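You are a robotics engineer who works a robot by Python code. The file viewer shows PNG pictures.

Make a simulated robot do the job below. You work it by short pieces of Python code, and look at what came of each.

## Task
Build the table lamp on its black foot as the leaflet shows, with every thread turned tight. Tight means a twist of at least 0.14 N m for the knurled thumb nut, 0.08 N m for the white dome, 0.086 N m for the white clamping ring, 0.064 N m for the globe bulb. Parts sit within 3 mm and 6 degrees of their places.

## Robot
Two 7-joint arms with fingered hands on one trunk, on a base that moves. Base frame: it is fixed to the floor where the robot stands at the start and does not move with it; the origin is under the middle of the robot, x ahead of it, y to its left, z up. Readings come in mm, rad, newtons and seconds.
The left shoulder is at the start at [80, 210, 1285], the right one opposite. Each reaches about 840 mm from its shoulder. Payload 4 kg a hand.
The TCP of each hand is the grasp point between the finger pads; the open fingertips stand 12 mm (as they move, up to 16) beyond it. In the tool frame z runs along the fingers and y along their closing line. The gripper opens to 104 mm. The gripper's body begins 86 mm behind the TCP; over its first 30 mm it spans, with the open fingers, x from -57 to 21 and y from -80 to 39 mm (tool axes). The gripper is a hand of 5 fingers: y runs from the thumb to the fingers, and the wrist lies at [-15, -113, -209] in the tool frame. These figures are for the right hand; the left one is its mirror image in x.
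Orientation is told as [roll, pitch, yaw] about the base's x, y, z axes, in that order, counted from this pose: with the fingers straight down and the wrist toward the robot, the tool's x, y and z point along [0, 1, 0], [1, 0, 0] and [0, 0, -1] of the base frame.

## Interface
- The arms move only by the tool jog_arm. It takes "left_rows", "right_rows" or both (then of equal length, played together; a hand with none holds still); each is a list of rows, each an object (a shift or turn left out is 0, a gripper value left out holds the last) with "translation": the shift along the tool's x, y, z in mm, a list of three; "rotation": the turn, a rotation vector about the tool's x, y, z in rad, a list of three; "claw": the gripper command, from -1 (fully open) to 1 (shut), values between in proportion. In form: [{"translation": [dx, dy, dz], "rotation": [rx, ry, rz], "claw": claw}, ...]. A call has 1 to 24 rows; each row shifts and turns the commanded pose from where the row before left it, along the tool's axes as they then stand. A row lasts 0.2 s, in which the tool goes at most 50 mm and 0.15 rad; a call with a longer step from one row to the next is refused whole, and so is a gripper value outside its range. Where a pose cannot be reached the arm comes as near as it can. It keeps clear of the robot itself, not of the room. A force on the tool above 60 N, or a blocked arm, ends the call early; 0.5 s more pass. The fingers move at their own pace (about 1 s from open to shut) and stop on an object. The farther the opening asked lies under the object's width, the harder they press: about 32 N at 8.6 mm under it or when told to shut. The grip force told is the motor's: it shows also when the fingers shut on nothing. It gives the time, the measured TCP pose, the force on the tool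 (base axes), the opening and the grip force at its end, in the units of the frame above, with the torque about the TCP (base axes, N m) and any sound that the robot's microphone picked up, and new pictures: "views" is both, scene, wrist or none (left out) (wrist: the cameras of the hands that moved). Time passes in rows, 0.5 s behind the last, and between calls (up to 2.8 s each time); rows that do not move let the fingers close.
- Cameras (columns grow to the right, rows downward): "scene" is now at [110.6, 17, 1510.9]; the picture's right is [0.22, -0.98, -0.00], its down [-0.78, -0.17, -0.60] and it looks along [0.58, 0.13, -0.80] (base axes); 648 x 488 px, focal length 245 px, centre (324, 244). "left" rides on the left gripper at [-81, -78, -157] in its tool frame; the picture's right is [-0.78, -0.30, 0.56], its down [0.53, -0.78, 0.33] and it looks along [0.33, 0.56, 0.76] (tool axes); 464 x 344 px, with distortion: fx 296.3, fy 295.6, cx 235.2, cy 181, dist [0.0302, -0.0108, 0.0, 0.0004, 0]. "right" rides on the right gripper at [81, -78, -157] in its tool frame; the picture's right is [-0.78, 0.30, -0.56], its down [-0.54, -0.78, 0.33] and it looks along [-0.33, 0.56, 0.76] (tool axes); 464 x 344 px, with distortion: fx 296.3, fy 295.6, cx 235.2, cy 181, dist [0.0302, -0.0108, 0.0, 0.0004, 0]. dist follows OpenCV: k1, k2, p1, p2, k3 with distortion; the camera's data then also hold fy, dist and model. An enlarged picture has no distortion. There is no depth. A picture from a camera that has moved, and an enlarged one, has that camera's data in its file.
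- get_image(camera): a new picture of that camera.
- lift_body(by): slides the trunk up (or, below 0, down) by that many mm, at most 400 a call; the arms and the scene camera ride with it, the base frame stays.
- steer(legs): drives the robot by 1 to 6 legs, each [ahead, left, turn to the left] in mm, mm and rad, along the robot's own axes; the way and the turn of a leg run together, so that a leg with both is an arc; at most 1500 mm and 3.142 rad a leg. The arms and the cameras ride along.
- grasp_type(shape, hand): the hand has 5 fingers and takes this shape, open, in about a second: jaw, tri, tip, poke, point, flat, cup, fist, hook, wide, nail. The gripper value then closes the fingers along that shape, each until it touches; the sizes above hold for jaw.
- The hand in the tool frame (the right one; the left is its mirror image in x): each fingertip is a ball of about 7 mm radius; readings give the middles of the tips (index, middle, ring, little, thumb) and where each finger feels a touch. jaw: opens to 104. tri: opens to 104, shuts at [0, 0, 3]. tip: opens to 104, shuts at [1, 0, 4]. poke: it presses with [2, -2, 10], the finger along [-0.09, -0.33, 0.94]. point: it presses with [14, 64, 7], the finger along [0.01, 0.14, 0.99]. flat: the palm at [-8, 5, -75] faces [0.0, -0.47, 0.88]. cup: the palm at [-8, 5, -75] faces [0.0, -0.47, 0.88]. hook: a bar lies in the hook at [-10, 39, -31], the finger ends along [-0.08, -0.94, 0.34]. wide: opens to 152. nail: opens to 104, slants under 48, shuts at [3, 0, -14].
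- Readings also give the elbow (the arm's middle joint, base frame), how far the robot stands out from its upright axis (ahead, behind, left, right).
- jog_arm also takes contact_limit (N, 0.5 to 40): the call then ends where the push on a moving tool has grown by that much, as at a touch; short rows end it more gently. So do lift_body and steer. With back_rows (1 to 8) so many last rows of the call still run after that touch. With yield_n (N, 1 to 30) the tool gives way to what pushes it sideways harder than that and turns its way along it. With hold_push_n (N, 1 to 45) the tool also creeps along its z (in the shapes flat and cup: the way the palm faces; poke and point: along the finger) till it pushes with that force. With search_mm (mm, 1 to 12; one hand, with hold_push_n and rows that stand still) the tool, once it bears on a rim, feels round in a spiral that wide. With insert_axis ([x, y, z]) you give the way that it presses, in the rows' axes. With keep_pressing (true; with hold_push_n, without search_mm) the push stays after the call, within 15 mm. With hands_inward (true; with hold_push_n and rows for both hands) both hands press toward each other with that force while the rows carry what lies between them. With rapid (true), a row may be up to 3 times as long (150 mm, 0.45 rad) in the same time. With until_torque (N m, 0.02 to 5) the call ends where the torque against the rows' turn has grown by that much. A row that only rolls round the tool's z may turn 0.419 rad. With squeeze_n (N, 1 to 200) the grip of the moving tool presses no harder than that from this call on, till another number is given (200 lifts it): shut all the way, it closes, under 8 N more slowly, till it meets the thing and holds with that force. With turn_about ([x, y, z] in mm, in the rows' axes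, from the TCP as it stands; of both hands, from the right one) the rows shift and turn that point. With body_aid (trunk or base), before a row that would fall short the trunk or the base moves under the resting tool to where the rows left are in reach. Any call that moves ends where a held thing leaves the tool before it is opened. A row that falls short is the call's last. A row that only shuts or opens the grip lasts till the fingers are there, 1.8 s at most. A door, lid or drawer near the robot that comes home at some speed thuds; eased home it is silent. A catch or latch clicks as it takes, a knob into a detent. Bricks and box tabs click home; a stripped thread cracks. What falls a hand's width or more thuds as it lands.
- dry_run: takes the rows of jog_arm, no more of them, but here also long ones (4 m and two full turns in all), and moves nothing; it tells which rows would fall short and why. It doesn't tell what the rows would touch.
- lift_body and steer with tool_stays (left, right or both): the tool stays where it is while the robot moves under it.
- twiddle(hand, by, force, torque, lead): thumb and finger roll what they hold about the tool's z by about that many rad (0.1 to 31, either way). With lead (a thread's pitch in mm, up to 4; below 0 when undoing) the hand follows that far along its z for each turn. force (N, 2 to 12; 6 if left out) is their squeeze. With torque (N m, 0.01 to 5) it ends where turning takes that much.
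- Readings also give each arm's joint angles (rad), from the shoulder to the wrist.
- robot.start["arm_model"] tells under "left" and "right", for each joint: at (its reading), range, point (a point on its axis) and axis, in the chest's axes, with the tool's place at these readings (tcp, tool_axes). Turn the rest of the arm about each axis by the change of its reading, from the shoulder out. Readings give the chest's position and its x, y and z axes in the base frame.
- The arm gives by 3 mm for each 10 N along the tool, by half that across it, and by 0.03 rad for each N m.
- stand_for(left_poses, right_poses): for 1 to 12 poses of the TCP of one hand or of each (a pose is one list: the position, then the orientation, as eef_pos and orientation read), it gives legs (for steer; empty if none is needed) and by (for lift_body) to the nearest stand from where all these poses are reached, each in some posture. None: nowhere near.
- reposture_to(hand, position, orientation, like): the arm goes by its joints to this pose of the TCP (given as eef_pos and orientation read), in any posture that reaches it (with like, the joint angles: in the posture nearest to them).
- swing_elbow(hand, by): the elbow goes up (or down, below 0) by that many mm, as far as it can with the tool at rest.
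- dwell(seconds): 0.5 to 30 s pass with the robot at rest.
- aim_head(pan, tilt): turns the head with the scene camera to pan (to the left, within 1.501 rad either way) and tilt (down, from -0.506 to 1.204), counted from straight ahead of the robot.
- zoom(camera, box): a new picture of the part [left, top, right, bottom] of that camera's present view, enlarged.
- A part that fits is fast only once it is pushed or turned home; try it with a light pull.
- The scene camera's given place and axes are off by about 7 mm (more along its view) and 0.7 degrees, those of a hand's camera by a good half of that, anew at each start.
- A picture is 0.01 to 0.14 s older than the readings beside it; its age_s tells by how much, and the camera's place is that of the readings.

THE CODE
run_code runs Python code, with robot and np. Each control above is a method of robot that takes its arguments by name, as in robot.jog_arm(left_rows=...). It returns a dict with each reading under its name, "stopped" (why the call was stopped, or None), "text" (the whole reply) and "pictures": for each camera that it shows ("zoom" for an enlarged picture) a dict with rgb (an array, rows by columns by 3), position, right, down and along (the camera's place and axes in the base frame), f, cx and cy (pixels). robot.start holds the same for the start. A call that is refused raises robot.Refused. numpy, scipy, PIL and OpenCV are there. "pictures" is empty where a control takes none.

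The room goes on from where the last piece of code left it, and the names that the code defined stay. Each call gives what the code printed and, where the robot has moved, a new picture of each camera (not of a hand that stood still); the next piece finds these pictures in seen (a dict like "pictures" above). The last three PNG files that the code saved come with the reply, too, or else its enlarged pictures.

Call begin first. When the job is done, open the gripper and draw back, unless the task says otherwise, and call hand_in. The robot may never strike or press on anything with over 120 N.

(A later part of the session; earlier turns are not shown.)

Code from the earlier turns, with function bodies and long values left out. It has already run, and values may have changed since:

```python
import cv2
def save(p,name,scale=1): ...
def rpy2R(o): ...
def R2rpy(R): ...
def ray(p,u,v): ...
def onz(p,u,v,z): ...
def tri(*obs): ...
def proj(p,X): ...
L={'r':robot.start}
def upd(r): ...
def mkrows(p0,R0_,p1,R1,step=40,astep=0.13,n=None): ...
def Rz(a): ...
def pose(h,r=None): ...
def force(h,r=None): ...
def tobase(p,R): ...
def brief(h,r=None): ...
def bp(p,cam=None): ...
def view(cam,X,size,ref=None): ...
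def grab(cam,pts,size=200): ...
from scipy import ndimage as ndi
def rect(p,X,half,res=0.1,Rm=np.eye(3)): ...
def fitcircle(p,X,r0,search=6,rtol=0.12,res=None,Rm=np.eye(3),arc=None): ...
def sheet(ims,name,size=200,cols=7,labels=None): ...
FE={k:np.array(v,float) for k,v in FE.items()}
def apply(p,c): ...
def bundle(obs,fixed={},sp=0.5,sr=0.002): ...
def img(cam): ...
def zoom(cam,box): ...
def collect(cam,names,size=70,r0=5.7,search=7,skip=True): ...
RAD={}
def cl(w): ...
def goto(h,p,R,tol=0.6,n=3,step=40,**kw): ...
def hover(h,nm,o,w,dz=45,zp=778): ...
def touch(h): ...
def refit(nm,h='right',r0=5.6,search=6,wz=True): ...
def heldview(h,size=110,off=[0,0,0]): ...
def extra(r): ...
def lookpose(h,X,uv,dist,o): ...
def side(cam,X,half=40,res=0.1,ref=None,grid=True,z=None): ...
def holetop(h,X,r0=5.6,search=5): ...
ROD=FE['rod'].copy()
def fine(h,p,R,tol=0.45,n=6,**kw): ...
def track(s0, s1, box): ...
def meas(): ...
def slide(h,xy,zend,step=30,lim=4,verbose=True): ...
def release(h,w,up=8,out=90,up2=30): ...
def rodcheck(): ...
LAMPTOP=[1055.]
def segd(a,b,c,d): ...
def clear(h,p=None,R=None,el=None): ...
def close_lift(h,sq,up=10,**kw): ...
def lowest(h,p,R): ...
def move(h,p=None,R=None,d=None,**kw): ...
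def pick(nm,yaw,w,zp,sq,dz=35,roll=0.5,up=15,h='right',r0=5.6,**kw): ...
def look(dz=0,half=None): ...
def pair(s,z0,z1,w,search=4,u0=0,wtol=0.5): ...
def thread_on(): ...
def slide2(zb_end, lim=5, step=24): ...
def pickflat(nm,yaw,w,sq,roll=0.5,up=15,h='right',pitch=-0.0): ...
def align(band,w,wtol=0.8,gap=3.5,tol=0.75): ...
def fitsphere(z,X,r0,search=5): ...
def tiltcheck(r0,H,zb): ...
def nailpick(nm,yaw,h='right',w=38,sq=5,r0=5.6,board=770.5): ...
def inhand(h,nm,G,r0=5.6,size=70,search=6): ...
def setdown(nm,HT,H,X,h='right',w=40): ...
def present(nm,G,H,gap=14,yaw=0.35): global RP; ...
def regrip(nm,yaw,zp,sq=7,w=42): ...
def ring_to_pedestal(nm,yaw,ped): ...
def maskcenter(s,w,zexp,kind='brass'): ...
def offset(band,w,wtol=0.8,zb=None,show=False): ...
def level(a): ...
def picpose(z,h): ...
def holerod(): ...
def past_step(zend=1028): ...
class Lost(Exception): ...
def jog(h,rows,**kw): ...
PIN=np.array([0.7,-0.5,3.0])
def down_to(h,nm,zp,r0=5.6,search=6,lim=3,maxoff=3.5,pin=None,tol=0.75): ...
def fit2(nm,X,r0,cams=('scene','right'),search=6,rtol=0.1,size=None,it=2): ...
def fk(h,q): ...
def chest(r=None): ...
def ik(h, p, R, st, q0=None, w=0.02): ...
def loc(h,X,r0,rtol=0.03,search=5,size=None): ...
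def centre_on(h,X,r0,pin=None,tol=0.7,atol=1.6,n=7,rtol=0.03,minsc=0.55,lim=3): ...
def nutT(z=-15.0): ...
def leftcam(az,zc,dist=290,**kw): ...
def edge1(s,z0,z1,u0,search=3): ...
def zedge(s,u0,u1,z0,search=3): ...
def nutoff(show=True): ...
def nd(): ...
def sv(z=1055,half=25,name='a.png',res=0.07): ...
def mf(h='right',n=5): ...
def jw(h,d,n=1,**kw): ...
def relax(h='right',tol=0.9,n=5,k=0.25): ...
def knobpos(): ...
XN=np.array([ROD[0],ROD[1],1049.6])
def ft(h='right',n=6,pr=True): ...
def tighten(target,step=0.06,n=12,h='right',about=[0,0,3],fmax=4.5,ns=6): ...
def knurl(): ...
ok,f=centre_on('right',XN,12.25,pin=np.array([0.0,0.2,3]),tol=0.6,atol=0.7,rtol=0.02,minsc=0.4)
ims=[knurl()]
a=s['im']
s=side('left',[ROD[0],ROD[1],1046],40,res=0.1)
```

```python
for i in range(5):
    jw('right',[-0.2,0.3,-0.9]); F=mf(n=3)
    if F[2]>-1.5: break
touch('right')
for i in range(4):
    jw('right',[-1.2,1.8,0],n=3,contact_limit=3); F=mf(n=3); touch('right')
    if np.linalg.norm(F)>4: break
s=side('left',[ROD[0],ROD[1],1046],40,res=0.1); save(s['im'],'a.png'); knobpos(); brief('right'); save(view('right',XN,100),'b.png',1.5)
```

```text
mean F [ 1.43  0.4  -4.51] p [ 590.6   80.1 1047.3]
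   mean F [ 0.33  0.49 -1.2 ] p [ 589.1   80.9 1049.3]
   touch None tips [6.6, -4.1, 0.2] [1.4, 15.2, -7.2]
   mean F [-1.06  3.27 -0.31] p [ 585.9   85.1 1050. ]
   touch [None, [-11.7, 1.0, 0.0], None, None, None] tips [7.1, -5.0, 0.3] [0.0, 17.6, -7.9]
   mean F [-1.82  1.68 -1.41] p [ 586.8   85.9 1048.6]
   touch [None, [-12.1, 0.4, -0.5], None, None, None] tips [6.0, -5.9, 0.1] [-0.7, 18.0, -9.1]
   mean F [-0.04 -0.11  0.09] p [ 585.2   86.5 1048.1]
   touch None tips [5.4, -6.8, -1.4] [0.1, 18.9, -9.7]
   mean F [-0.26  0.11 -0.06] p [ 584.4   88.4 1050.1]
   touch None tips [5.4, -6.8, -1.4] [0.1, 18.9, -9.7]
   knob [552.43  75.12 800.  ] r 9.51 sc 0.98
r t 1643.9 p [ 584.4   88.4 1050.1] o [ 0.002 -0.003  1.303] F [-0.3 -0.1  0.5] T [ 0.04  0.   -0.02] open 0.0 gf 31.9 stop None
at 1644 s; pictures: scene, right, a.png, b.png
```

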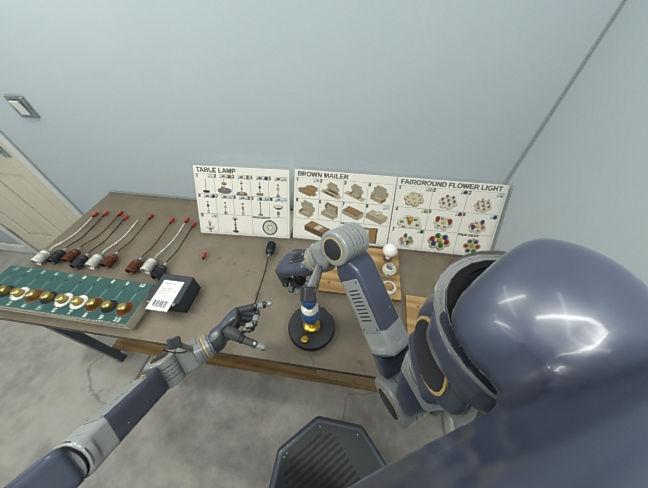

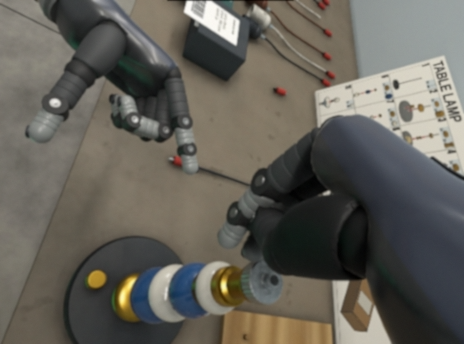

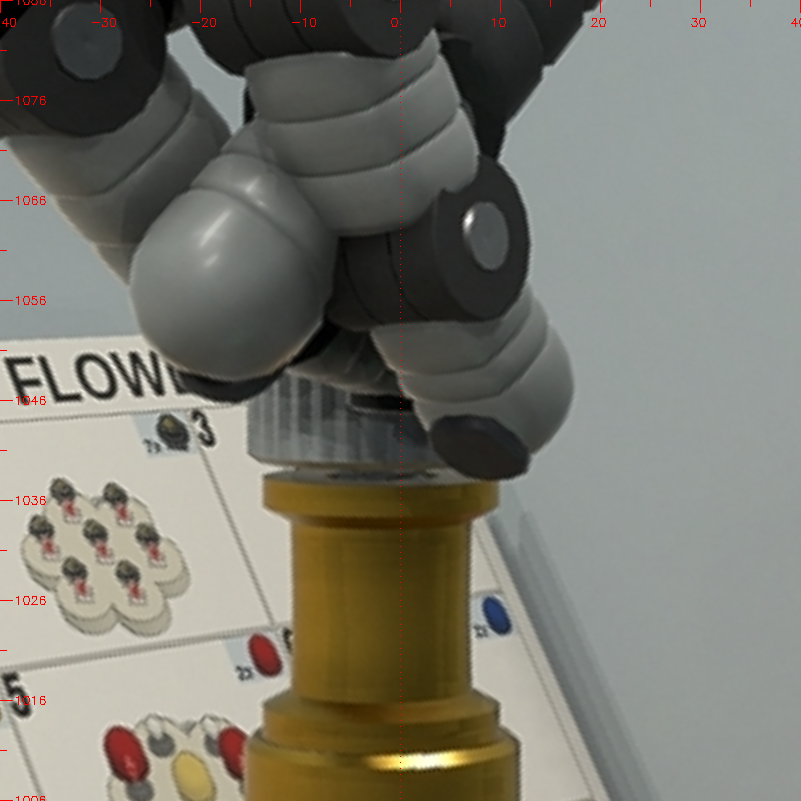

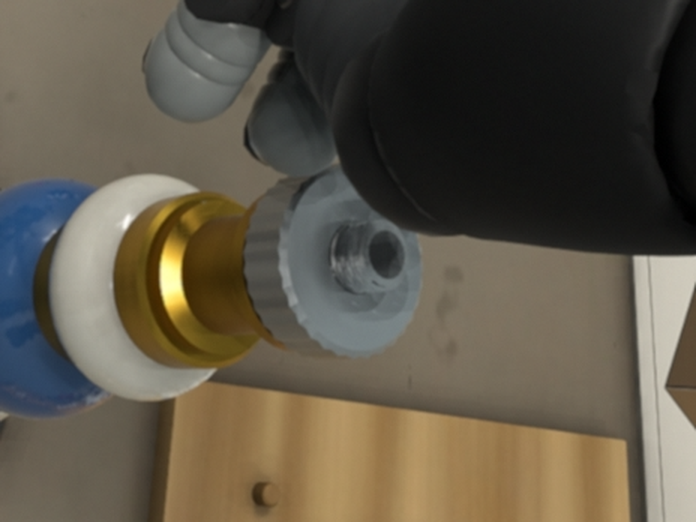

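```python
jw('right',[-4,6,0],n=2); jw('right',[0,0,45],n=5); jog('right',[{'claw':-0.2}],squeeze_n=15); brief('right'); print(L['r']['right_fingertips'])
move('right',p=[608,64,1095],R=[0,0,1.4],step=8)
RAD['rod']=3.3
v=fit2('rod',ROD+[2,2,0],3.3,search=5,rtol=0.06)
s=side('left',[ROD[0],ROD[1],1046],25,res=0.07); ur=pair(s,1050.5,1054.5,9.0,search=5)[0]; print('left u',ur,s['e'],(FE['rod']-ROD)@s['e'])
for cam in ('scene','right'):
    f=collect(cam,['rod'],size=100,search=5,skip=False)[0]; print(cam,f['X'].round(2),f['score'])
save(s['im'],'a.png')
```

```text
r t 1647.4 p [ 580.4   93.9 1093.9] o [ 0.002 -0.002  1.303] F [0.7 0.4 0. ] T [0.03 0.04 0.03] open 61.8 gf 0.0 stop None
[[9.6, 37.5, 3.7], [-8.3, 37.3, 4.0], [-25.2, -6.8, -55.0], [-35.3, -8.1, -62.4], [-0.1, -39.4, 2.7]]
r t 1649.0 p [ 607.3   65.1 1095.9] o [-0.    -0.002  1.399] F [ 0.3 -0.9 -0.5] T [0.01 0.   0.02] open 61.9 gf 0.0 stop None
rod [ 608.4   63.7 1054.9] [0.6, 0.6] r [np.float64(3.23), np.float64(3.26)] sc [0.95, 0.94]
left u -1.9699999999999749 [-0.784 -0.621  0.   ] -2.7183980182776715
scene [ 607.8    63.31 1054.85] 0.9461287260055542
right [ 608.91   64.17 1054.85] 0.9512842893600464
at 1649 s; pictures: scene, right, a.png
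```

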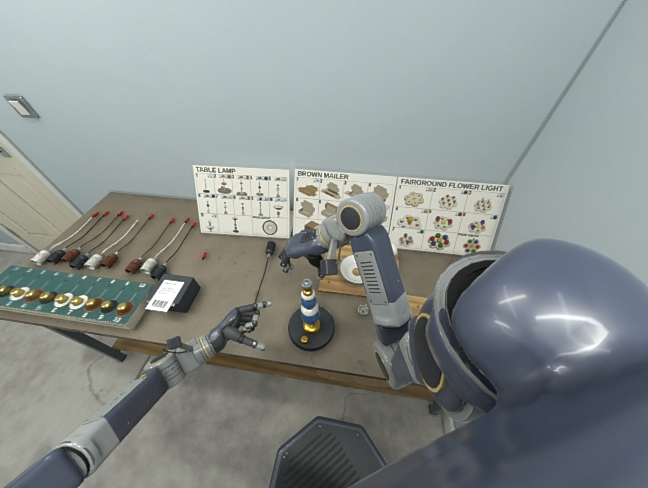

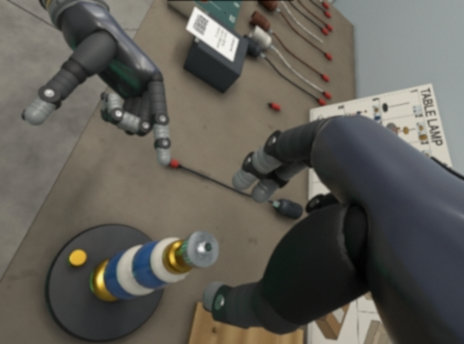

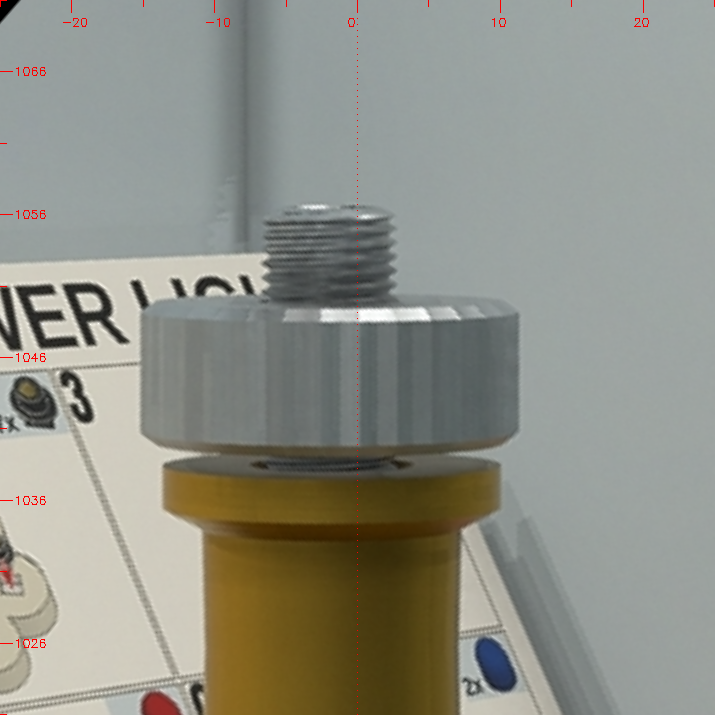

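```python
ROD=np.array([608.3,63.6,1055.2]); FE['rod']=ROD.copy(); XN=np.array([ROD[0],ROD[1],1049.4]); K0=knobpos()
ims=[knurl()]
jog('right',[{'claw':cl(40)}]); move('right',p=[607.0,62.6,1049.7],R=[0,0,1.4],step=5,contact_limit=3); jog('right',[{'claw':cl(35)}])
ok,f=centre_on('right',XN,12.25,pin=np.array([-0.1,0.2,3]),tol=0.5,atol=0.7,rtol=0.02,minsc=0.4,n=9); print(ok); brief('right')
def quick(sq,target,rot=0.04,n=10,about=[0,0,3],h='right',w=44):
    jog(h,[{'claw':1}],squeeze_n=sq); r=jog(h,[{}]*2); brief(h); touch(h)
    F,T=force(h)
    if np.hypot(*F[:2])<3.5:
        r=jog(h,[{'rotation':[0,0,rot]}]*n,turn_about=about,until_torque=target); brief(h); touch(h); F,T=force(h)
        if np.hypot(*F[:2])<4: ft(h,3)
    jog(h,[{'claw':cl(w)}]); brief(h)
if ok:
    quick(18,0.2)
    move('right',p=[607.3,65.1,1095.9],R=[0,0,1.4],step=5,quiet=True); ims.append(knurl()); knobpos()
save(np.vstack(ims),'a.png')
```

```text
knob [552.29  75.11 800.  ] r 9.39 sc 0.98
   knurl edges [0.19  0.214 0.234 0.342 0.426 0.538 0.59  0.614 0.762 0.798 0.866] uc 0.75
r t 1652.6 p [ 607.2   60.5 1049.5] o [ 0.    -0.003  1.407] F [-0.8 -0.2 -0.5] T [ 0.03 -0.01  0.01] open 42.0 gf 0.2 stop None
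   tool-frame off [ 1.7  1.5 -3.4] r 12.28 sc 0.88
   tool-frame off [ 0.8 -1.4 -5.3] r 12.15 sc 0.88
   tool-frame off [-0.  -0.1 -5.2] r 12.20 sc 0.91
True
r t 1655.0 p [ 605.7   62.6 1049.7] o [-0.002 -0.003  1.407] F [ 0.6 -0.5 -0.2] T [ 0.    0.   -0.02] open 34.5 gf 0.0 stop None
r t 1657.0 p [ 605.5   62.9 1050. ] o [-0.002 -0.003  1.408] F [-0.1  0.8  0.3] T [0.06 0.01 0.01] open 17.1 gf 13.2 stop None
   touch [[6.4, 11.4, 4.5], [-7.2, 13.9, 4.2], None, None, [-1.3, -10.5, 2.7]] tips [9.4, 15.0, 4.2] [0.1, -17.4, 3.0]
r t 1660.8 p [ 603.4   64.1 1048.6] o [ 0.003 -0.004  1.012] F [-4.6  3.4  0.2] T [ 0.04 -0.01  0.1 ] open 16.2 gf 17.4 stop None
   touch [[5.7, 8.5, 3.8], [-8.7, 13.7, 4.1], None, None, [3.7, -9.8, 2.0]] tips [8.5, 12.2, 4.3] [4.2, -13.8, 2.2]
r t 1662.7 p [ 604.3   64.6 1048.7] o [ 0.004 -0.001  1.012] F [-0.3 -1.8  1. ] T [-0.   -0.03  0.01] open 46.0 gf 0.1 stop None
   knurl edges [0.158 0.218 0.262 0.282 0.306 0.414 0.466 0.494 0.546 0.61  0.638 0.67  0.738 0.766 0.822 0.866] uc 0.75
   knob [552.53  75.12 800.  ] r 9.51 sc 0.98
at 1665 s; pictures: scene, right, a.png
```

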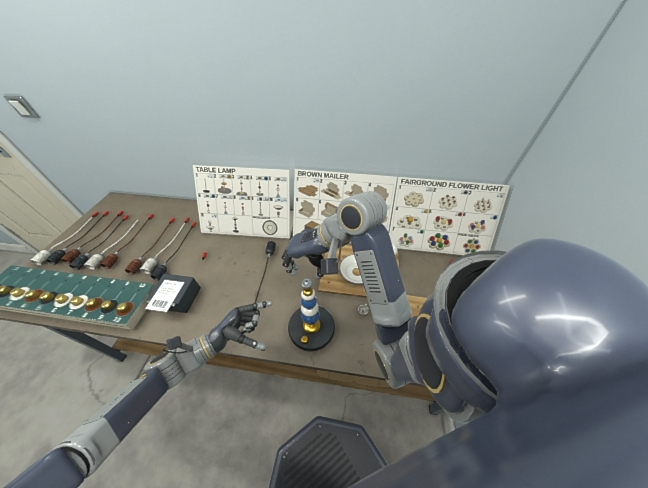

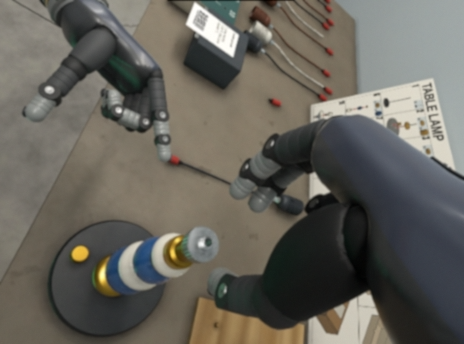

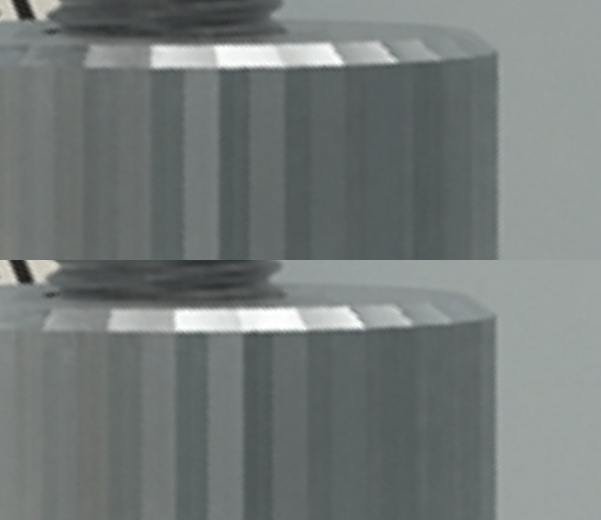

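```python
upd(robot.grasp_type(shape='tip',hand='right')); jog('right',[{'claw':cl(36)}])
def phase():
    s=side('left',[ROD[0],ROD[1],1046],18,res=0.04,grid=False); n=s['n']; return s['raw'][n-130:n+20,n-350:n+380]
ims=[phase()]
move('right',p=[607.0,63.0,1049.0],R=[0,0,1.5],step=5,contact_limit=3)
ok,f=centre_on('right',XN,12.25,pin=np.array([0.0,-0.7,3]),tol=0.45,atol=0.7,rtol=0.02,minsc=0.4,n=9); print(ok); brief('right')
def steps(sq,target,rot=0.1,n=8,about=[0,-0.7,3],h='right',w=44,fmax=4.5,ns=2,wait=2):
    jog(h,[{'claw':1}],squeeze_n=sq); r=jog(h,[{}]*wait); log=[]
    def rd():
        r=L['r']; F,T=force(h); p,R=pose(h); Ft=R.T@F; Ts=[T[2]]; t0=r
        for i in range(ns): jog(h,[{}]); Ts.append(force(h)[1][2])
        print('   yaw %.2f Tz'%R2rpy(R)[2],np.round(Ts,2),'mean %.3f'%np.mean(Ts),'Ftool',Ft.round(1),'gf',r[h+'_gripper_force'],'tips x',r[h+'_fingertips'][0][0],r[h+'_fingertips'][4][0],'open',r[h+'_opening'])
        return np.mean(Ts),np.hypot(*Ft[:2])
    T,F=rd()
    for i in range(n):
        if F>fmax or T>=target: break
        jog(h,[{'rotation':[0,0,rot/2]}]*2,turn_about=about); T,F=rd(); log.append(T)
    if w: jog(h,[{'claw':cl(w)}])
    return log
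if ok:
    log=steps(11,0.2)
    move('right',p=[607.3,65.1,1095.9],R=[0,0,1.4],step=5,quiet=True); ims.append(phase()); knobpos()
save(np.vstack(ims),'a.png')
```

```text
r t 1670.2 p [ 607.9   63.7 1050.4] o [ 0.002 -0.003  1.501] F [-0.5  0.4  0.5] T [-0.03 -0.01 -0.01] open 36.5 gf 0.0 stop None
   tool-frame off [ 2.4 -0.7 -4.3] r 12.17 sc 0.81
   tool-frame off [ 0.2  0.3 -2.5] r 12.24 sc 0.85
True
r t 1670.9 p [ 606.3   62.6 1051.5] o [ 0.002 -0.003  1.501] F [ 0.4  0.5 -0.2] T [ 0.    0.03 -0.07] open 36.5 gf 0.0 stop None
   yaw 1.50 Tz [0.02 0.01 0.  ] mean 0.010 Ftool [ 1.5  0.6 -0.8] gf 10.9 tips x 0.2 -0.6 open 22.1
   yaw 1.41 Tz [0.04 0.08 0.06] mean 0.060 Ftool [ 2.9 -1.2 -1.1] gf 11.0 tips x 0.2 -0.9 open 22.2
   yaw 1.30 Tz [0.03 0.07 0.07] mean 0.057 Ftool [ 3.2 -0.3 -0.5] gf 11.1 tips x 0.2 -2.4 open 22.1
   yaw 1.21 Tz [0.19 0.13 0.15] mean 0.157 Ftool [ 3.7 -0.3  0.6] gf 10.7 tips x 1.0 -2.4 open 22.0
   yaw 1.11 Tz [0.09 0.1  0.14] mean 0.110 Ftool [1.2 1.3 0. ] gf 11.0 tips x 1.0 -0.6 open 22.2
   yaw 1.01 Tz [0.1  0.09 0.08] mean 0.090 Ftool [ 1.6  0.6 -0.3] gf 11.3 tips x 1.0 3.2 open 22.2
   yaw 0.91 Tz [0.17 0.12 0.15] mean 0.147 Ftool [3.3 1.9 0.7] gf 11.5 tips x 1.0 -0.3 open 21.1
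   yaw 0.81 Tz [0.12 0.12 0.14] mean 0.127 Ftool [4.4 1.1 0.3] gf 10.8 tips x 1.0 1.2 open 21.3
   knob [552.42  75.16 800.  ] r 9.50 sc 0.98
at 1688 s; pictures: scene, a.png
```

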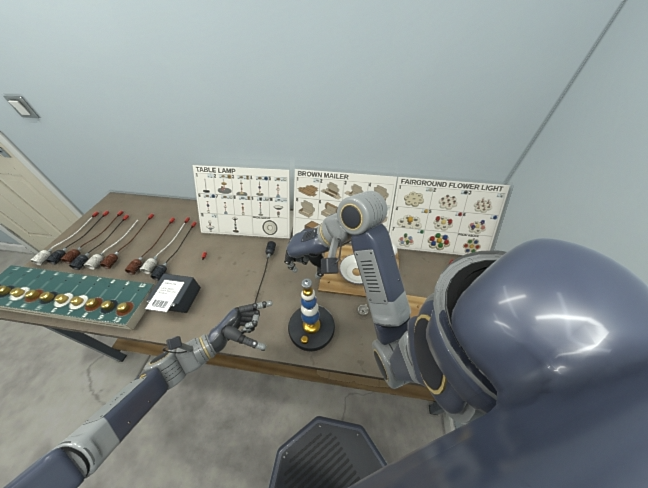

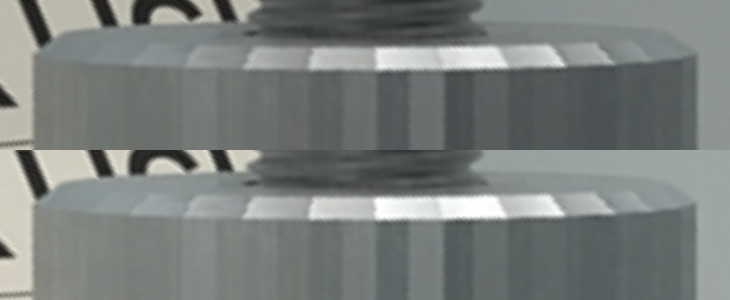

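```python
def nut_try(sq,target,px=0.0):
    ims=[phase()]; jog('right',[{'claw':cl(36)}])
    move('right',p=[606.8,63.0,1049.0],R=[0,0,1.45],step=5,contact_limit=3,quiet=True)
    ok,f=centre_on('right',XN,12.25,pin=np.array([px,-0.7,3]),tol=0.4,atol=0.7,rtol=0.02,minsc=0.4,n=10); print(ok); brief('right')
    if ok:
        log=steps(sq,target,n=6,fmax=5)
        move('right',p=[607.3,65.1,1095.9],R=[0,0,1.4],step=5,quiet=True); ims.append(phase()); knobpos()
    save(np.vstack(ims),'a.png')
nut_try(17,0.2,px=0.4)
```

```text
tool-frame off [ 0.3  0.2 -6.9] r 12.14 sc 0.87
True
r t 1691.4 p [ 605.9   62.1 1048.2] o [0.004 0.    1.451] F [-0.7 -0.1  0. ] T [ 0.    0.   -0.01] open 39.1 gf 0.0 stop None
   yaw 1.45 Tz [0.   0.05 0.  ] mean 0.017 Ftool [-0.5  0.7 -0.4] gf 16.8 tips x 0.3 0.1 open 22.7
   yaw 1.35 Tz [0.06 0.05 0.05] mean 0.053 Ftool [2.3 4.2 0.9] gf 17.1 tips x 0.3 -0.9 open 22.6
   yaw 1.25 Tz [0.1  0.15 0.14] mean 0.130 Ftool [ 4.5  1.8 -0.3] gf 17.4 tips x 0.8 -1.7 open 22.0
   yaw 1.16 Tz [0.2  0.15 0.2 ] mean 0.183 Ftool [4.1 4.7 2.2] gf 17.1 tips x 0.6 -0.8 open 21.5
   knob [552.55  75.03 800.  ] r 9.53 sc 0.98
at 1703 s; pictures: scene, a.png
```

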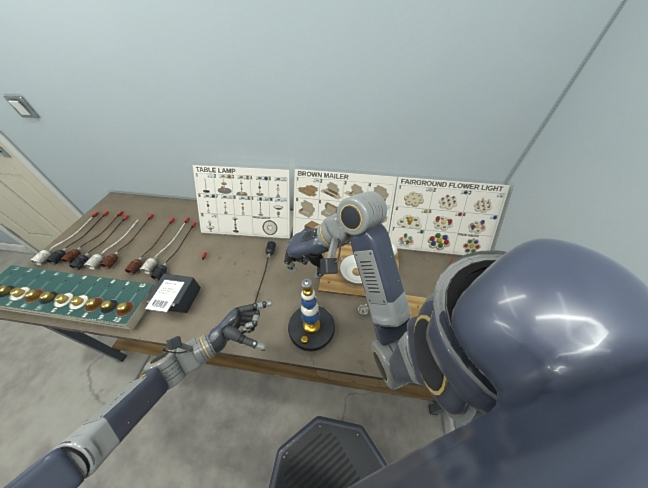

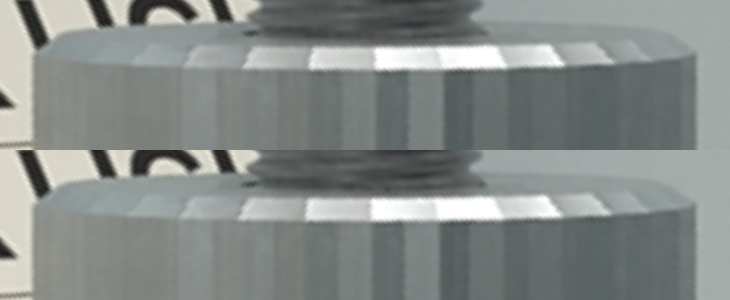

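```python
LAMPTOP[0]=1056
move('right',p=[650,-70,1090],R=[0,0,0.9],step=20,quiet=True); clear('right')
move('right',p=[700,-125,1000],R=[0,0,0.3],step=20,quiet=True); clear('right')
r=upd(robot.lift_body(by=-70,tool_stays='both')); extra(r)
jog('right',[{'claw':cl(47)}])
move('right',p=[696,-118,870],R=[0,0,0.0],step=20,quiet=True); clear('right')
X=FE['dome']; Rt=rpy2R([0,0,0.0]); tg=np.array([X[0],X[1],X[2]-2.0])-Rt@PIN
move('right',p=tg+[0,0,34],R=Rt,step=12); clear('right')
f=loc('right',X,16.8); print((f['X']-X).round(1),f['T'].round(1),f['r'],f['score']); save(f['vis'],'a.png',1.5)
```

```text
clr rod: forearm 231 wrist 225 cam 231 palm 164 | elbow [ 401. -170. 1063.] wrist [ 591. -168. 1299.] q [ 0.85  0.19 -0.09  2.22  0.56 -1.92 -0.59]
   clr rod: forearm 219 wrist 195 cam 144 palm 183 | elbow [ 333. -165. 1062.] wrist [ 597. -174. 1209.] q [ 0.85 -0.04 -0.06  2.06  0.21 -1.4  -0.31]
   clr rod: forearm 144 wrist 141 cam 67 palm 151 | elbow [ 295. -165. 1001.] wrist [ 585. -132. 1079.] q [ 0.78 -0.17 -0.16  1.94 -0.1  -1.13  0.11]
r t 1713.0 p [ 692.3 -110.1  807.6] o [-0.002 -0.001 -0.002] F [-0.5 -0.3 -0.5] T [ 0.01  0.03 -0.04] open 47.9 gf 0.0 stop None
   clr rod: forearm 135 wrist 133 cam 59 palm 144 | elbow [ 278. -167. 1006.] wrist [ 579. -124. 1017.] q [ 0.77 -0.23 -0.16  1.77 -0.14 -0.9   0.18]
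[-0.2  0.6  0. ] [ 1.3 -0.7 32.4] 16.66857010948103 0.8577375411987305
at 1713 s; pictures: scene, right, a.png
```

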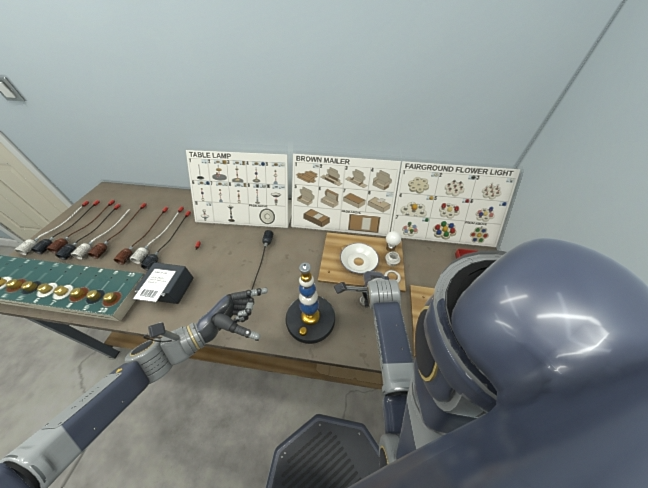

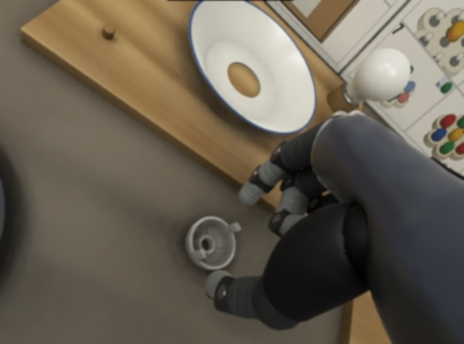

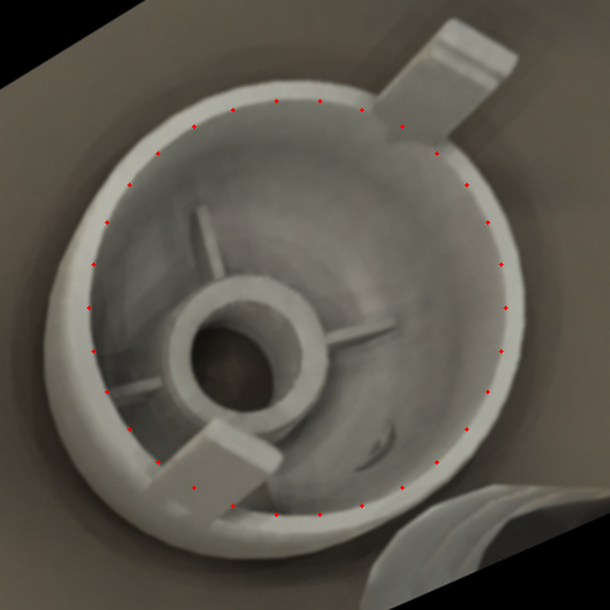

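```python
p,R=pose('right'); jog('right',[{'translation':[0.6/8,-0.2/8,32.2/8]}]*8,contact_limit=2.5); brief('right')
ok,f=centre_on('right',X,16.8,tol=0.55,atol=1.3); print(ok); brief('right')
if ok:
    DT=f['T'].copy(); G=close_lift('right',6,up=14)
    p,R=pose('right'); f2=loc('right',p+R@DT,16.8); print(f2['T'].round(1),f2['r'],f2['score']); save(f2['vis'],'a.png',1.5)
```

```text
r t 1715.1 p [ 691.3 -109.7  775.9] o [-0.002 -0.001 -0.002] F [0.1 0.  0.2] T [-0.01 -0.    0.03] open 47.9 gf 0.1 stop None
   tool-frame off [ 0.8 -0.5 -2.2] r 16.66 sc 0.77
   tool-frame off [-0.3  0.5 -1.7] r 16.74 sc 0.75
True
r t 1715.6 p [ 690.7 -110.3  775.5] o [-0.002 -0.001 -0.002] F [-0.1  0.2  0.6] T [-0.03  0.01 -0.02] open 47.9 gf 0.0 stop None
r t 1717.1 p [ 690.7 -109.4  774.6] o [-0.002 -0.001 -0.002] F [-0.4  0.3  0.7] T [-0.01 -0.    0.03] open 30.5 gf 5.7 stop None
   touch [[0.6, 16.4, 3.6], None, None, None, [1.6, -19.3, 2.5]] tips [-0.3, 21.6, 4.0] [-0.2, -24.9, 2.5]
r t 1719.2 p [ 690.1 -108.5  789.7] o [-0.002 -0.001 -0.002] F [ 0.3 -0.  -0.6] T [ 0.01 -0.    0.  ] open 29.9 gf 6.1 stop None
   touch [[-0.3, 16.0, 3.5], None, None, None, [-0.4, -19.0, 2.1]] tips [-0.3, 21.6, 4.0] [-0.2, -24.9, 2.5]
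r t 1720.7 p [ 690.2 -108.4  789.5] o [-0.002 -0.001 -0.002] F [ 0.1  0.6 -0.5] T [-0.01  0.   -0.01] open 29.9 gf 6.0 stop None
[ 0.4 -2.4  0.1] 16.671705087407965 0.7724076509475708
at 1721 s; pictures: scene, right, a.png
```

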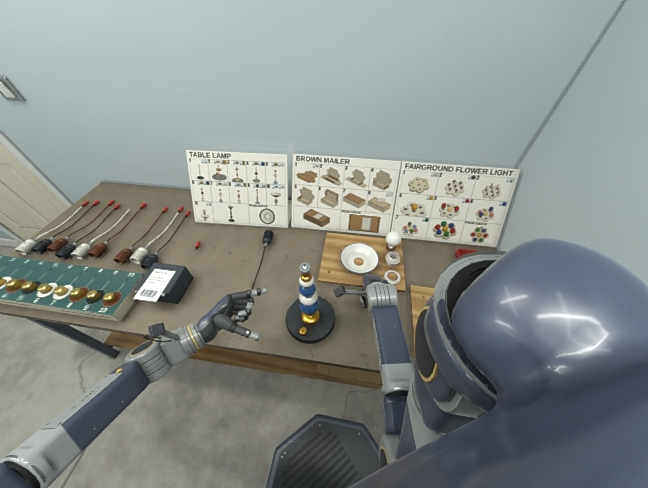

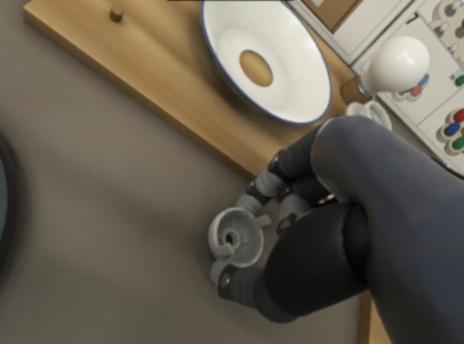

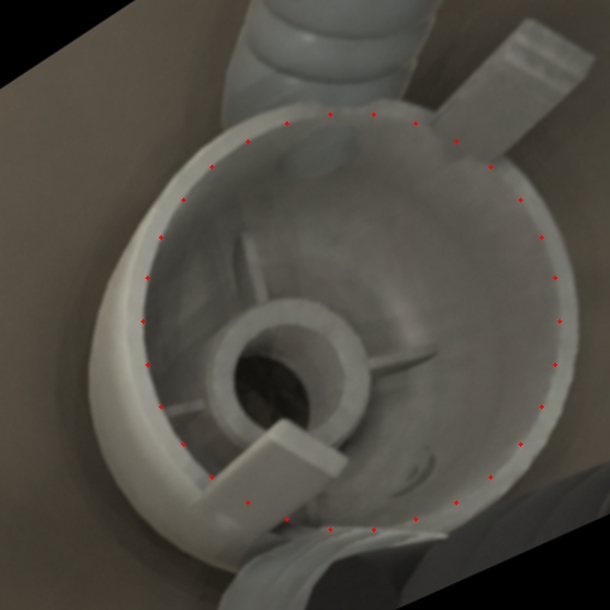

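```python
DT=f2['T'].copy()
move('right',p=[696,-120,880],step=15,quiet=True)
r=upd(robot.lift_body(by=85,tool_stays='both')); extra(r)
move('right',p=[700,-125,1000],R=[0,0,0.3],step=15,quiet=True)
move('right',p=[650,-70,1105],R=[0,0,0.9],step=15,quiet=True); clear('right')
Rt=rpy2R([0,0,1.4]); tg=ROD+[0,0,16+32]-Rt@DT
move('right',p=tg+[0,0,5],R=Rt,step=12,quiet=True); move('right',p=tg,R=Rt,step=4); clear('right'); touch('right')
def symm(s,z0,z1,umax=34,search=4,umin=5):
    n,res=s['n'],s['res']; r0,r1=sorted([int(n-(z-s['X'][2])/res) for z in (z0,z1)])
    lab=cv2.cvtColor(s['raw'][max(r0,0):r1],cv2.COLOR_RGB2LAB).astype(np.float32); lab=cv2.GaussianBlur(lab,(0,0),1.5)
    gx=cv2.Sobel(lab,cv2.CV_32F,1,0)/8; g=np.tanh(np.sqrt((gx**2).sum(2))/2.0); g-=g.mean()
    k=np.arange(int(umin/res),int(umax/res)); cs=np.arange(-int(2*search/res),int(2*search/res)+1); sc=[]
    for c in cs:
        a=g[:,n+c//2+(c%2)+k]; b=g[:,n+c//2-k]; sc.append((a*b).sum()/np.sqrt((a*a).sum()*(b*b).sum()))
    i=int(np.argmax(sc)); return cs[i]/2*res,sc[i]
ims=[]
s=side('left',ROD+[0,0,15],45,res=0.1); print('left nut',pair(s,1041,1047,26.5),'rod',pair(s,1051,1055,9.0)); save(s['im'],'a.png')
for cam in ('scene','right'):
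    z=view(cam,ROD+[0,0,-15],190 if cam=='scene' else 170); s2=side(cam,[ROD[0],ROD[1],1010],45,res=0.15,z=z); g=fitcircle(z,ROD,3.3,search=4,rtol=0.06)
    p,R=pose('right'); f=fitcircle(z,p+R@DT,16.7,search=5,rtol=0.03,res=0.12)
    print(cam,'rod lat %.2f (%.2f)'%((g['X']-ROD)@s2['e'],g['score']),'sym',np.round(symm(s2,968,1005),2),np.round(symm(s2,968,990),2),'dome lat %.2f (%.2f)'%((f['X']-ROD)@s2['e'],f['score']),(f['X']-g['X'])[:2].round(2),s2['e'].round(2)); ims+=[s2['im'][:600,:600],cv2.resize(f['vis'],(600,600))]
save(np.vstack([np.hstack(ims[:2]),np.hstack(ims[2:])]),'b.png')
```

```text
clr rod: forearm 232 wrist 235 cam 241 palm 174 | elbow [ 406. -164. 1079.] wrist [ 591. -166. 1315.] q [ 0.79  0.19 -0.03  2.22  0.54 -1.92 -0.6 ]
r t 1733.0 p [ 609.7   66.2 1102.2] o [-0.004  0.002  1.403] F [ 0.5 -0.4 -0.4] T [ 0.01 -0.03 -0.02] open 28.5 gf 5.9 stop None
   clr rod: forearm 178 wrist 164 cam 189 palm 103 | elbow [ 435. -152. 1083.] wrist [ 605.  -47. 1311.] q [ 0.51  0.3  -0.25  2.07  0.6  -1.87 -0.6 ]
   touch [[-0.1, 15.5, 4.6], None, None, None, [0.0, -19.1, 3.1]] tips [0.7, 19.4, 3.6] [0.7, -25.0, 2.7]
left nut (np.float64(0.3499999999999712), np.float64(26.500000000000007), np.float64(0.9986672781566497)) rod (np.float64(0.46999999999997044), np.float64(8.7), np.float64(0.9238593747826946))
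scene rod lat -0.03 (0.96) sym [0.45 0.82] [0.45 0.85] dome lat 0.06 (0.70) [1.66 0.38] [ 0.27 -0.96  0.  ]
right rod lat -0.26 (0.98) sym [0.15 0.84] [0.15 0.86] dome lat 1.31 (0.68) [ 2.31 -0.37] [ 0.55 -0.84  0.  ]
at 1733 s; pictures: scene, right, a.png, b.png
```

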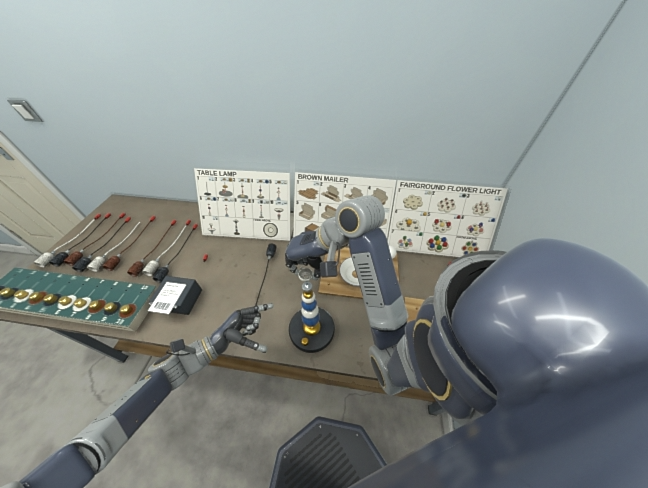

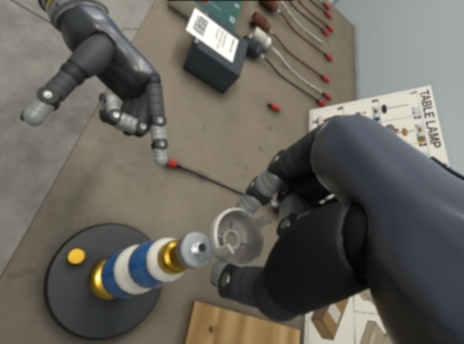

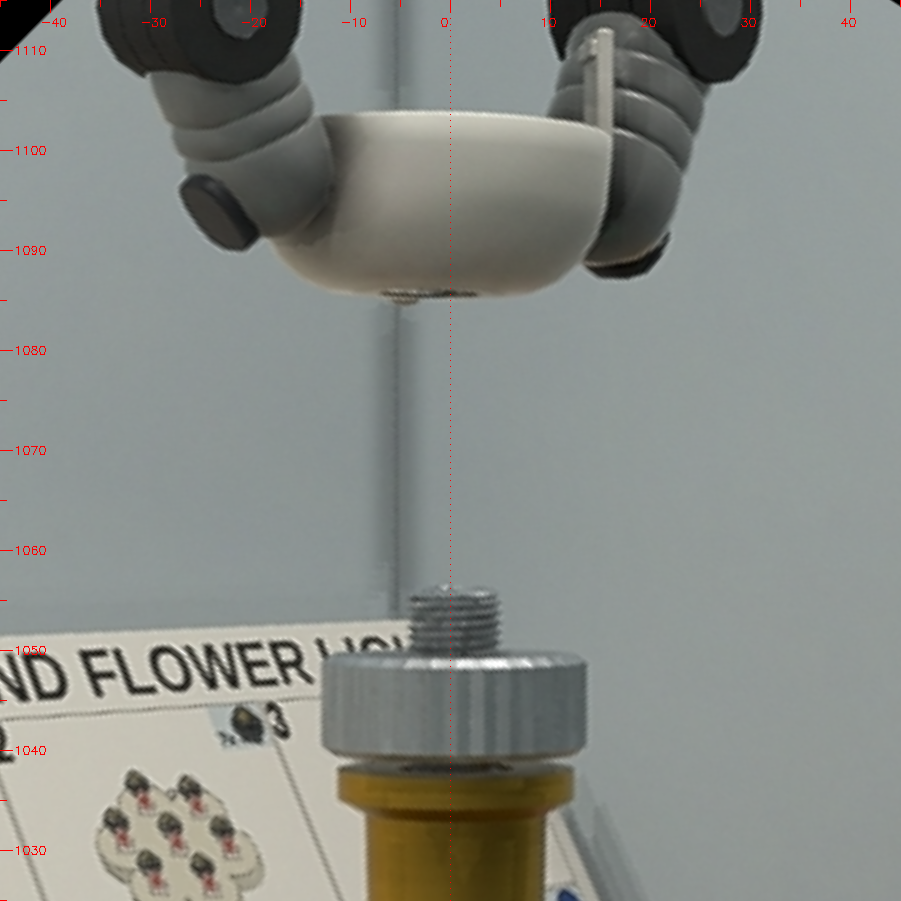

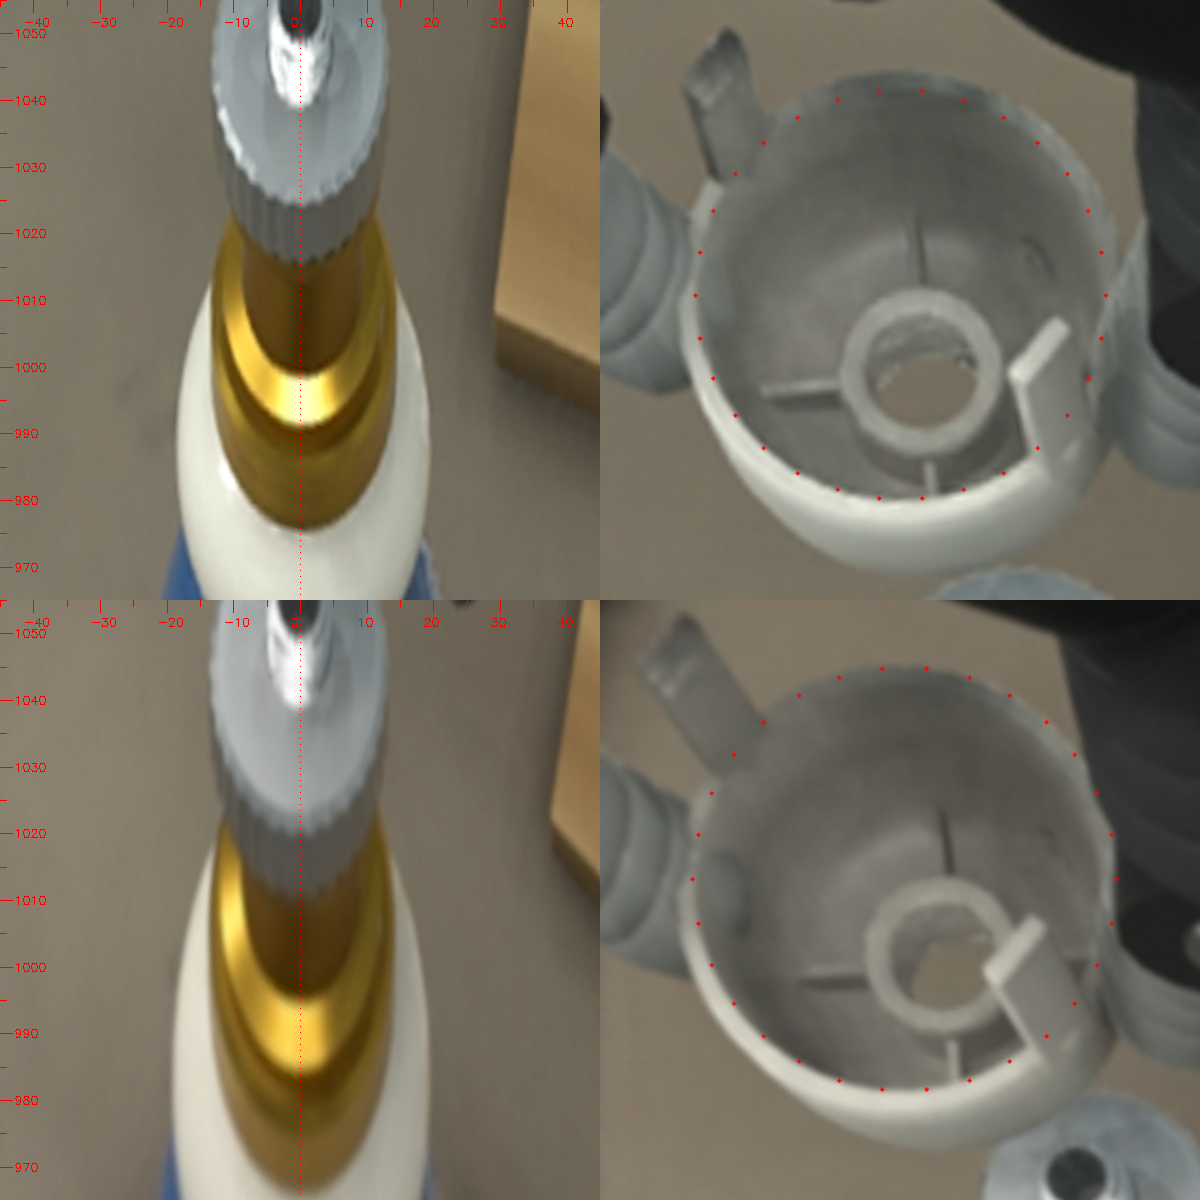

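```python
def symref(cam,z):
    s2=side(cam,[ROD[0],ROD[1],985],45,res=0.1,z=z,grid=False); u,c=symm(s2,960,992); return u-0.45,c,s2['e']
def solve(A,b,w=None):
    A=np.array(A)[:,:2]; b=np.array(b); w=np.ones(len(b)) if w is None else np.array(w)
    d=np.linalg.lstsq(A*w[:,None],b*w,rcond=None)[0]; return d,(A@d-b)
def domeoff():
    p,R=pose('right'); Xt=p+R@DT
    s=side('left',[ROD[0],ROD[1],round((Xt[2]+1040)/2)],max(28,(Xt[2]-1040)/2+8),res=0.08)
    ur=pair(s,1041,1047,26.5)[0]+0.05; zb=zedge(s,ur+4,ur+7,Xt[2]-16.6,3)
    l=edge1(s,zb+12,zb+15,ur+18,4)[0]-18.1-ur; A=[s['e']]; b=[l]; w=[1.0]; vis=[]; txt=''
    for cam in ('scene','right'):
        z=view(cam,[ROD[0],ROD[1],1020],190 if cam=='scene' else 170); u,c,e=symref(cam,z)
        f=fitcircle(z,[ROD[0],ROD[1],zb+6.7],6.55,search=5,rtol=0.04,res=0.1); vis.append(f['vis'])
        A.append(e); b.append((f['X']-ROD)@e-u); w.append(1.0 if f['score']>0.5 and c>0.5 else 0.01); txt+=' %s %.2f (sc %.2f r %.2f sym %.2f)'%(cam,b[-1],f['score'],f['r'],c)
    d,res=solve(A,b,w); print('  d',d.round(2),'gap %.1f left %.2f'%(zb-1056.2,l),txt,'res',res.round(2))
    h_=s['im'].shape[0]//2; save(np.hstack([s['im'][:2*h_],np.vstack([cv2.resize(i,(h_,h_)) for i in vis])]),'a.png')
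    return d,zb-1056.2
def servo(fn,gap0=3.0,tol=0.5,n=8,h='right'):
    for i in range(n):
        d,gap=fn()
        if np.linalg.norm(d)>6: return False
        if gap>gap0+2.5:
            dz=gap-gap0 if gap<20 else gap-14; jw(h,[-0.8*d[0],-0.8*d[1],-dz],n=int(dz/3)+1); continue
        if np.linalg.norm(d)<tol: return True
        jw(h,[-0.6*d[0],-0.6*d[1],max(0,gap0-1-gap)])
    return False
print(servo(domeoff)); brief('right')
```

```text
d [2.52 0.68] gap 29.4 left -2.36  scene -0.06 (sc 0.94 r 6.71 sym 0.83) right 0.88 (sc 0.74 r 6.68 sym 0.84) res [-0.03  0.09 -0.08]
  d [ 0.72 -0.26] gap 12.6 left -0.35  scene 0.28 (sc 0.95 r 6.75 sym 0.82) right 0.77 (sc 0.75 r 6.63 sym 0.79) res [-0.05  0.17 -0.16]
  d [-0.18  0.28] gap 3.2 left -0.02  scene -0.37 (sc 0.93 r 6.65 sym 0.82) right -0.29 (sc 0.73 r 6.71 sym 0.80) res [-0.01  0.05 -0.04]
True
r t 1735.6 p [ 607.1   65.4 1074.6] o [-0.004  0.002  1.406] F [-0.   0.2  0.4] T [ 0.04 -0.02 -0.02] open 28.5 gf 5.8 stop None
at 1736 s; pictures: scene, right, a.png
```

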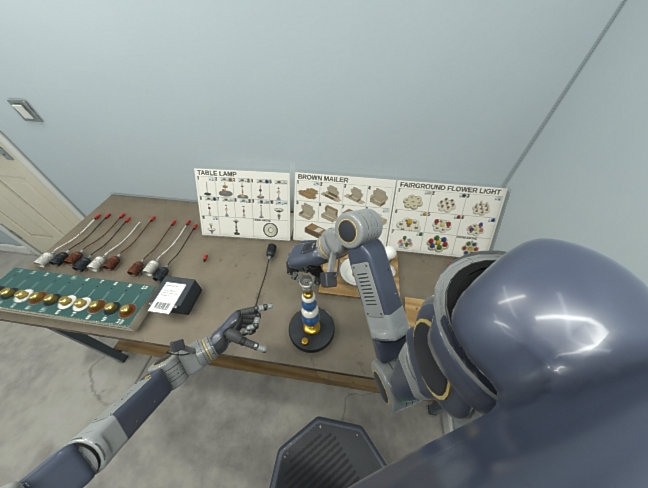

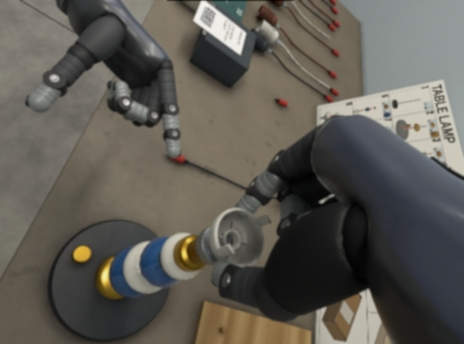

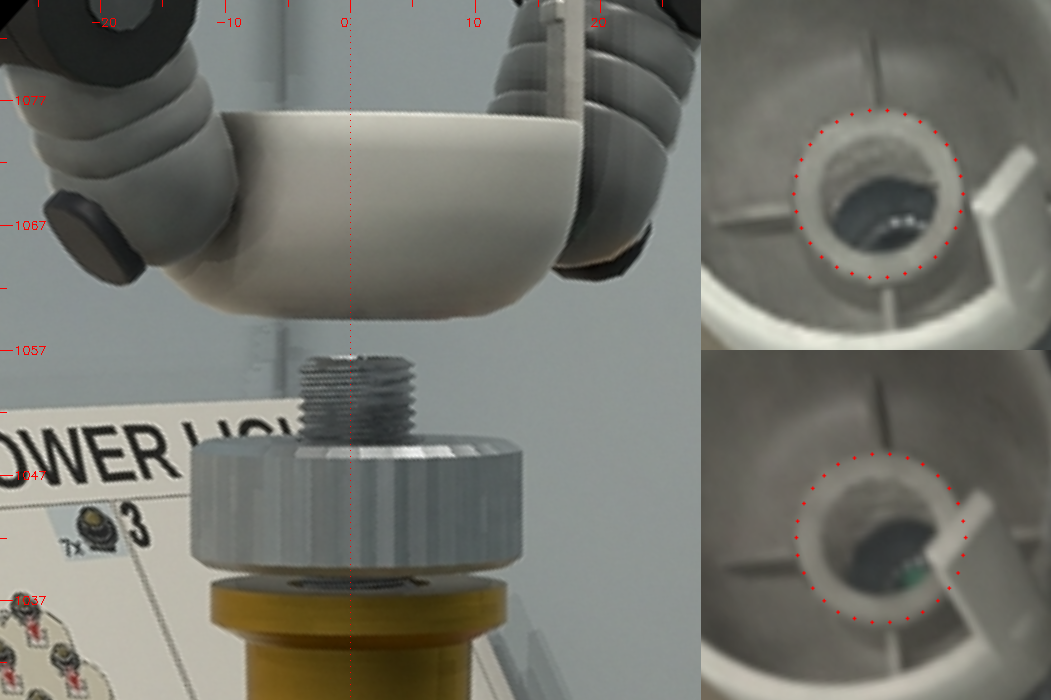

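```python
jog('right',[{'translation':[0,0,0.7]}]*4); F=mf(); 
for i in range(7):
    jog('right',[{'translation':[0,0,0.5]}]*2); F=mf(n=4); s=sv(1060,28,res=0.08); print('   dome bottom %.1f rim %.1f'%(zedge(s,6,8,1053.5,2.6),zedge(s,2,8,1071,4)))
    if F[2]>1.5 or np.hypot(*F[:2])>3.5: break
touch('right')
```

```text
mean F [ 0.04  0.11 -0.15] p [ 606.7   65.3 1073.6]
   mean F [-0.18  0.2  -0.32] p [ 607.3   64.7 1071.5]
   dome bottom 1056.1 rim 1073.0
   mean F [-0.4  -0.2   0.24] p [ 606.9   66.6 1071.5]
   dome bottom 1055.5 rim 1071.8
   mean F [-0.33  0.15 -0.04] p [ 606.9   65.  1070.3]
   dome bottom 1054.9 rim 1071.1
   mean F [-0.88  2.07  0.16] p [ 606.5   65.1 1069.2]
   dome bottom 1054.1 rim 1070.4
   mean F [-1.44  1.8   1.38] p [ 606.7   65.2 1069.1]
   dome bottom 1054.0 rim 1070.4
   mean F [-1.09  1.14  3.79] p [ 606.6   65.2 1068.7]
   dome bottom 1054.0 rim 1070.4
   touch [[-0.3, 16.7, 3.4], None, None, None, [0.3, -18.3, 2.3]] tips [-0.3, 21.2, 4.0] [-0.6, -24.5, 2.6]
at 1747 s; pictures: scene, right, a.png
```

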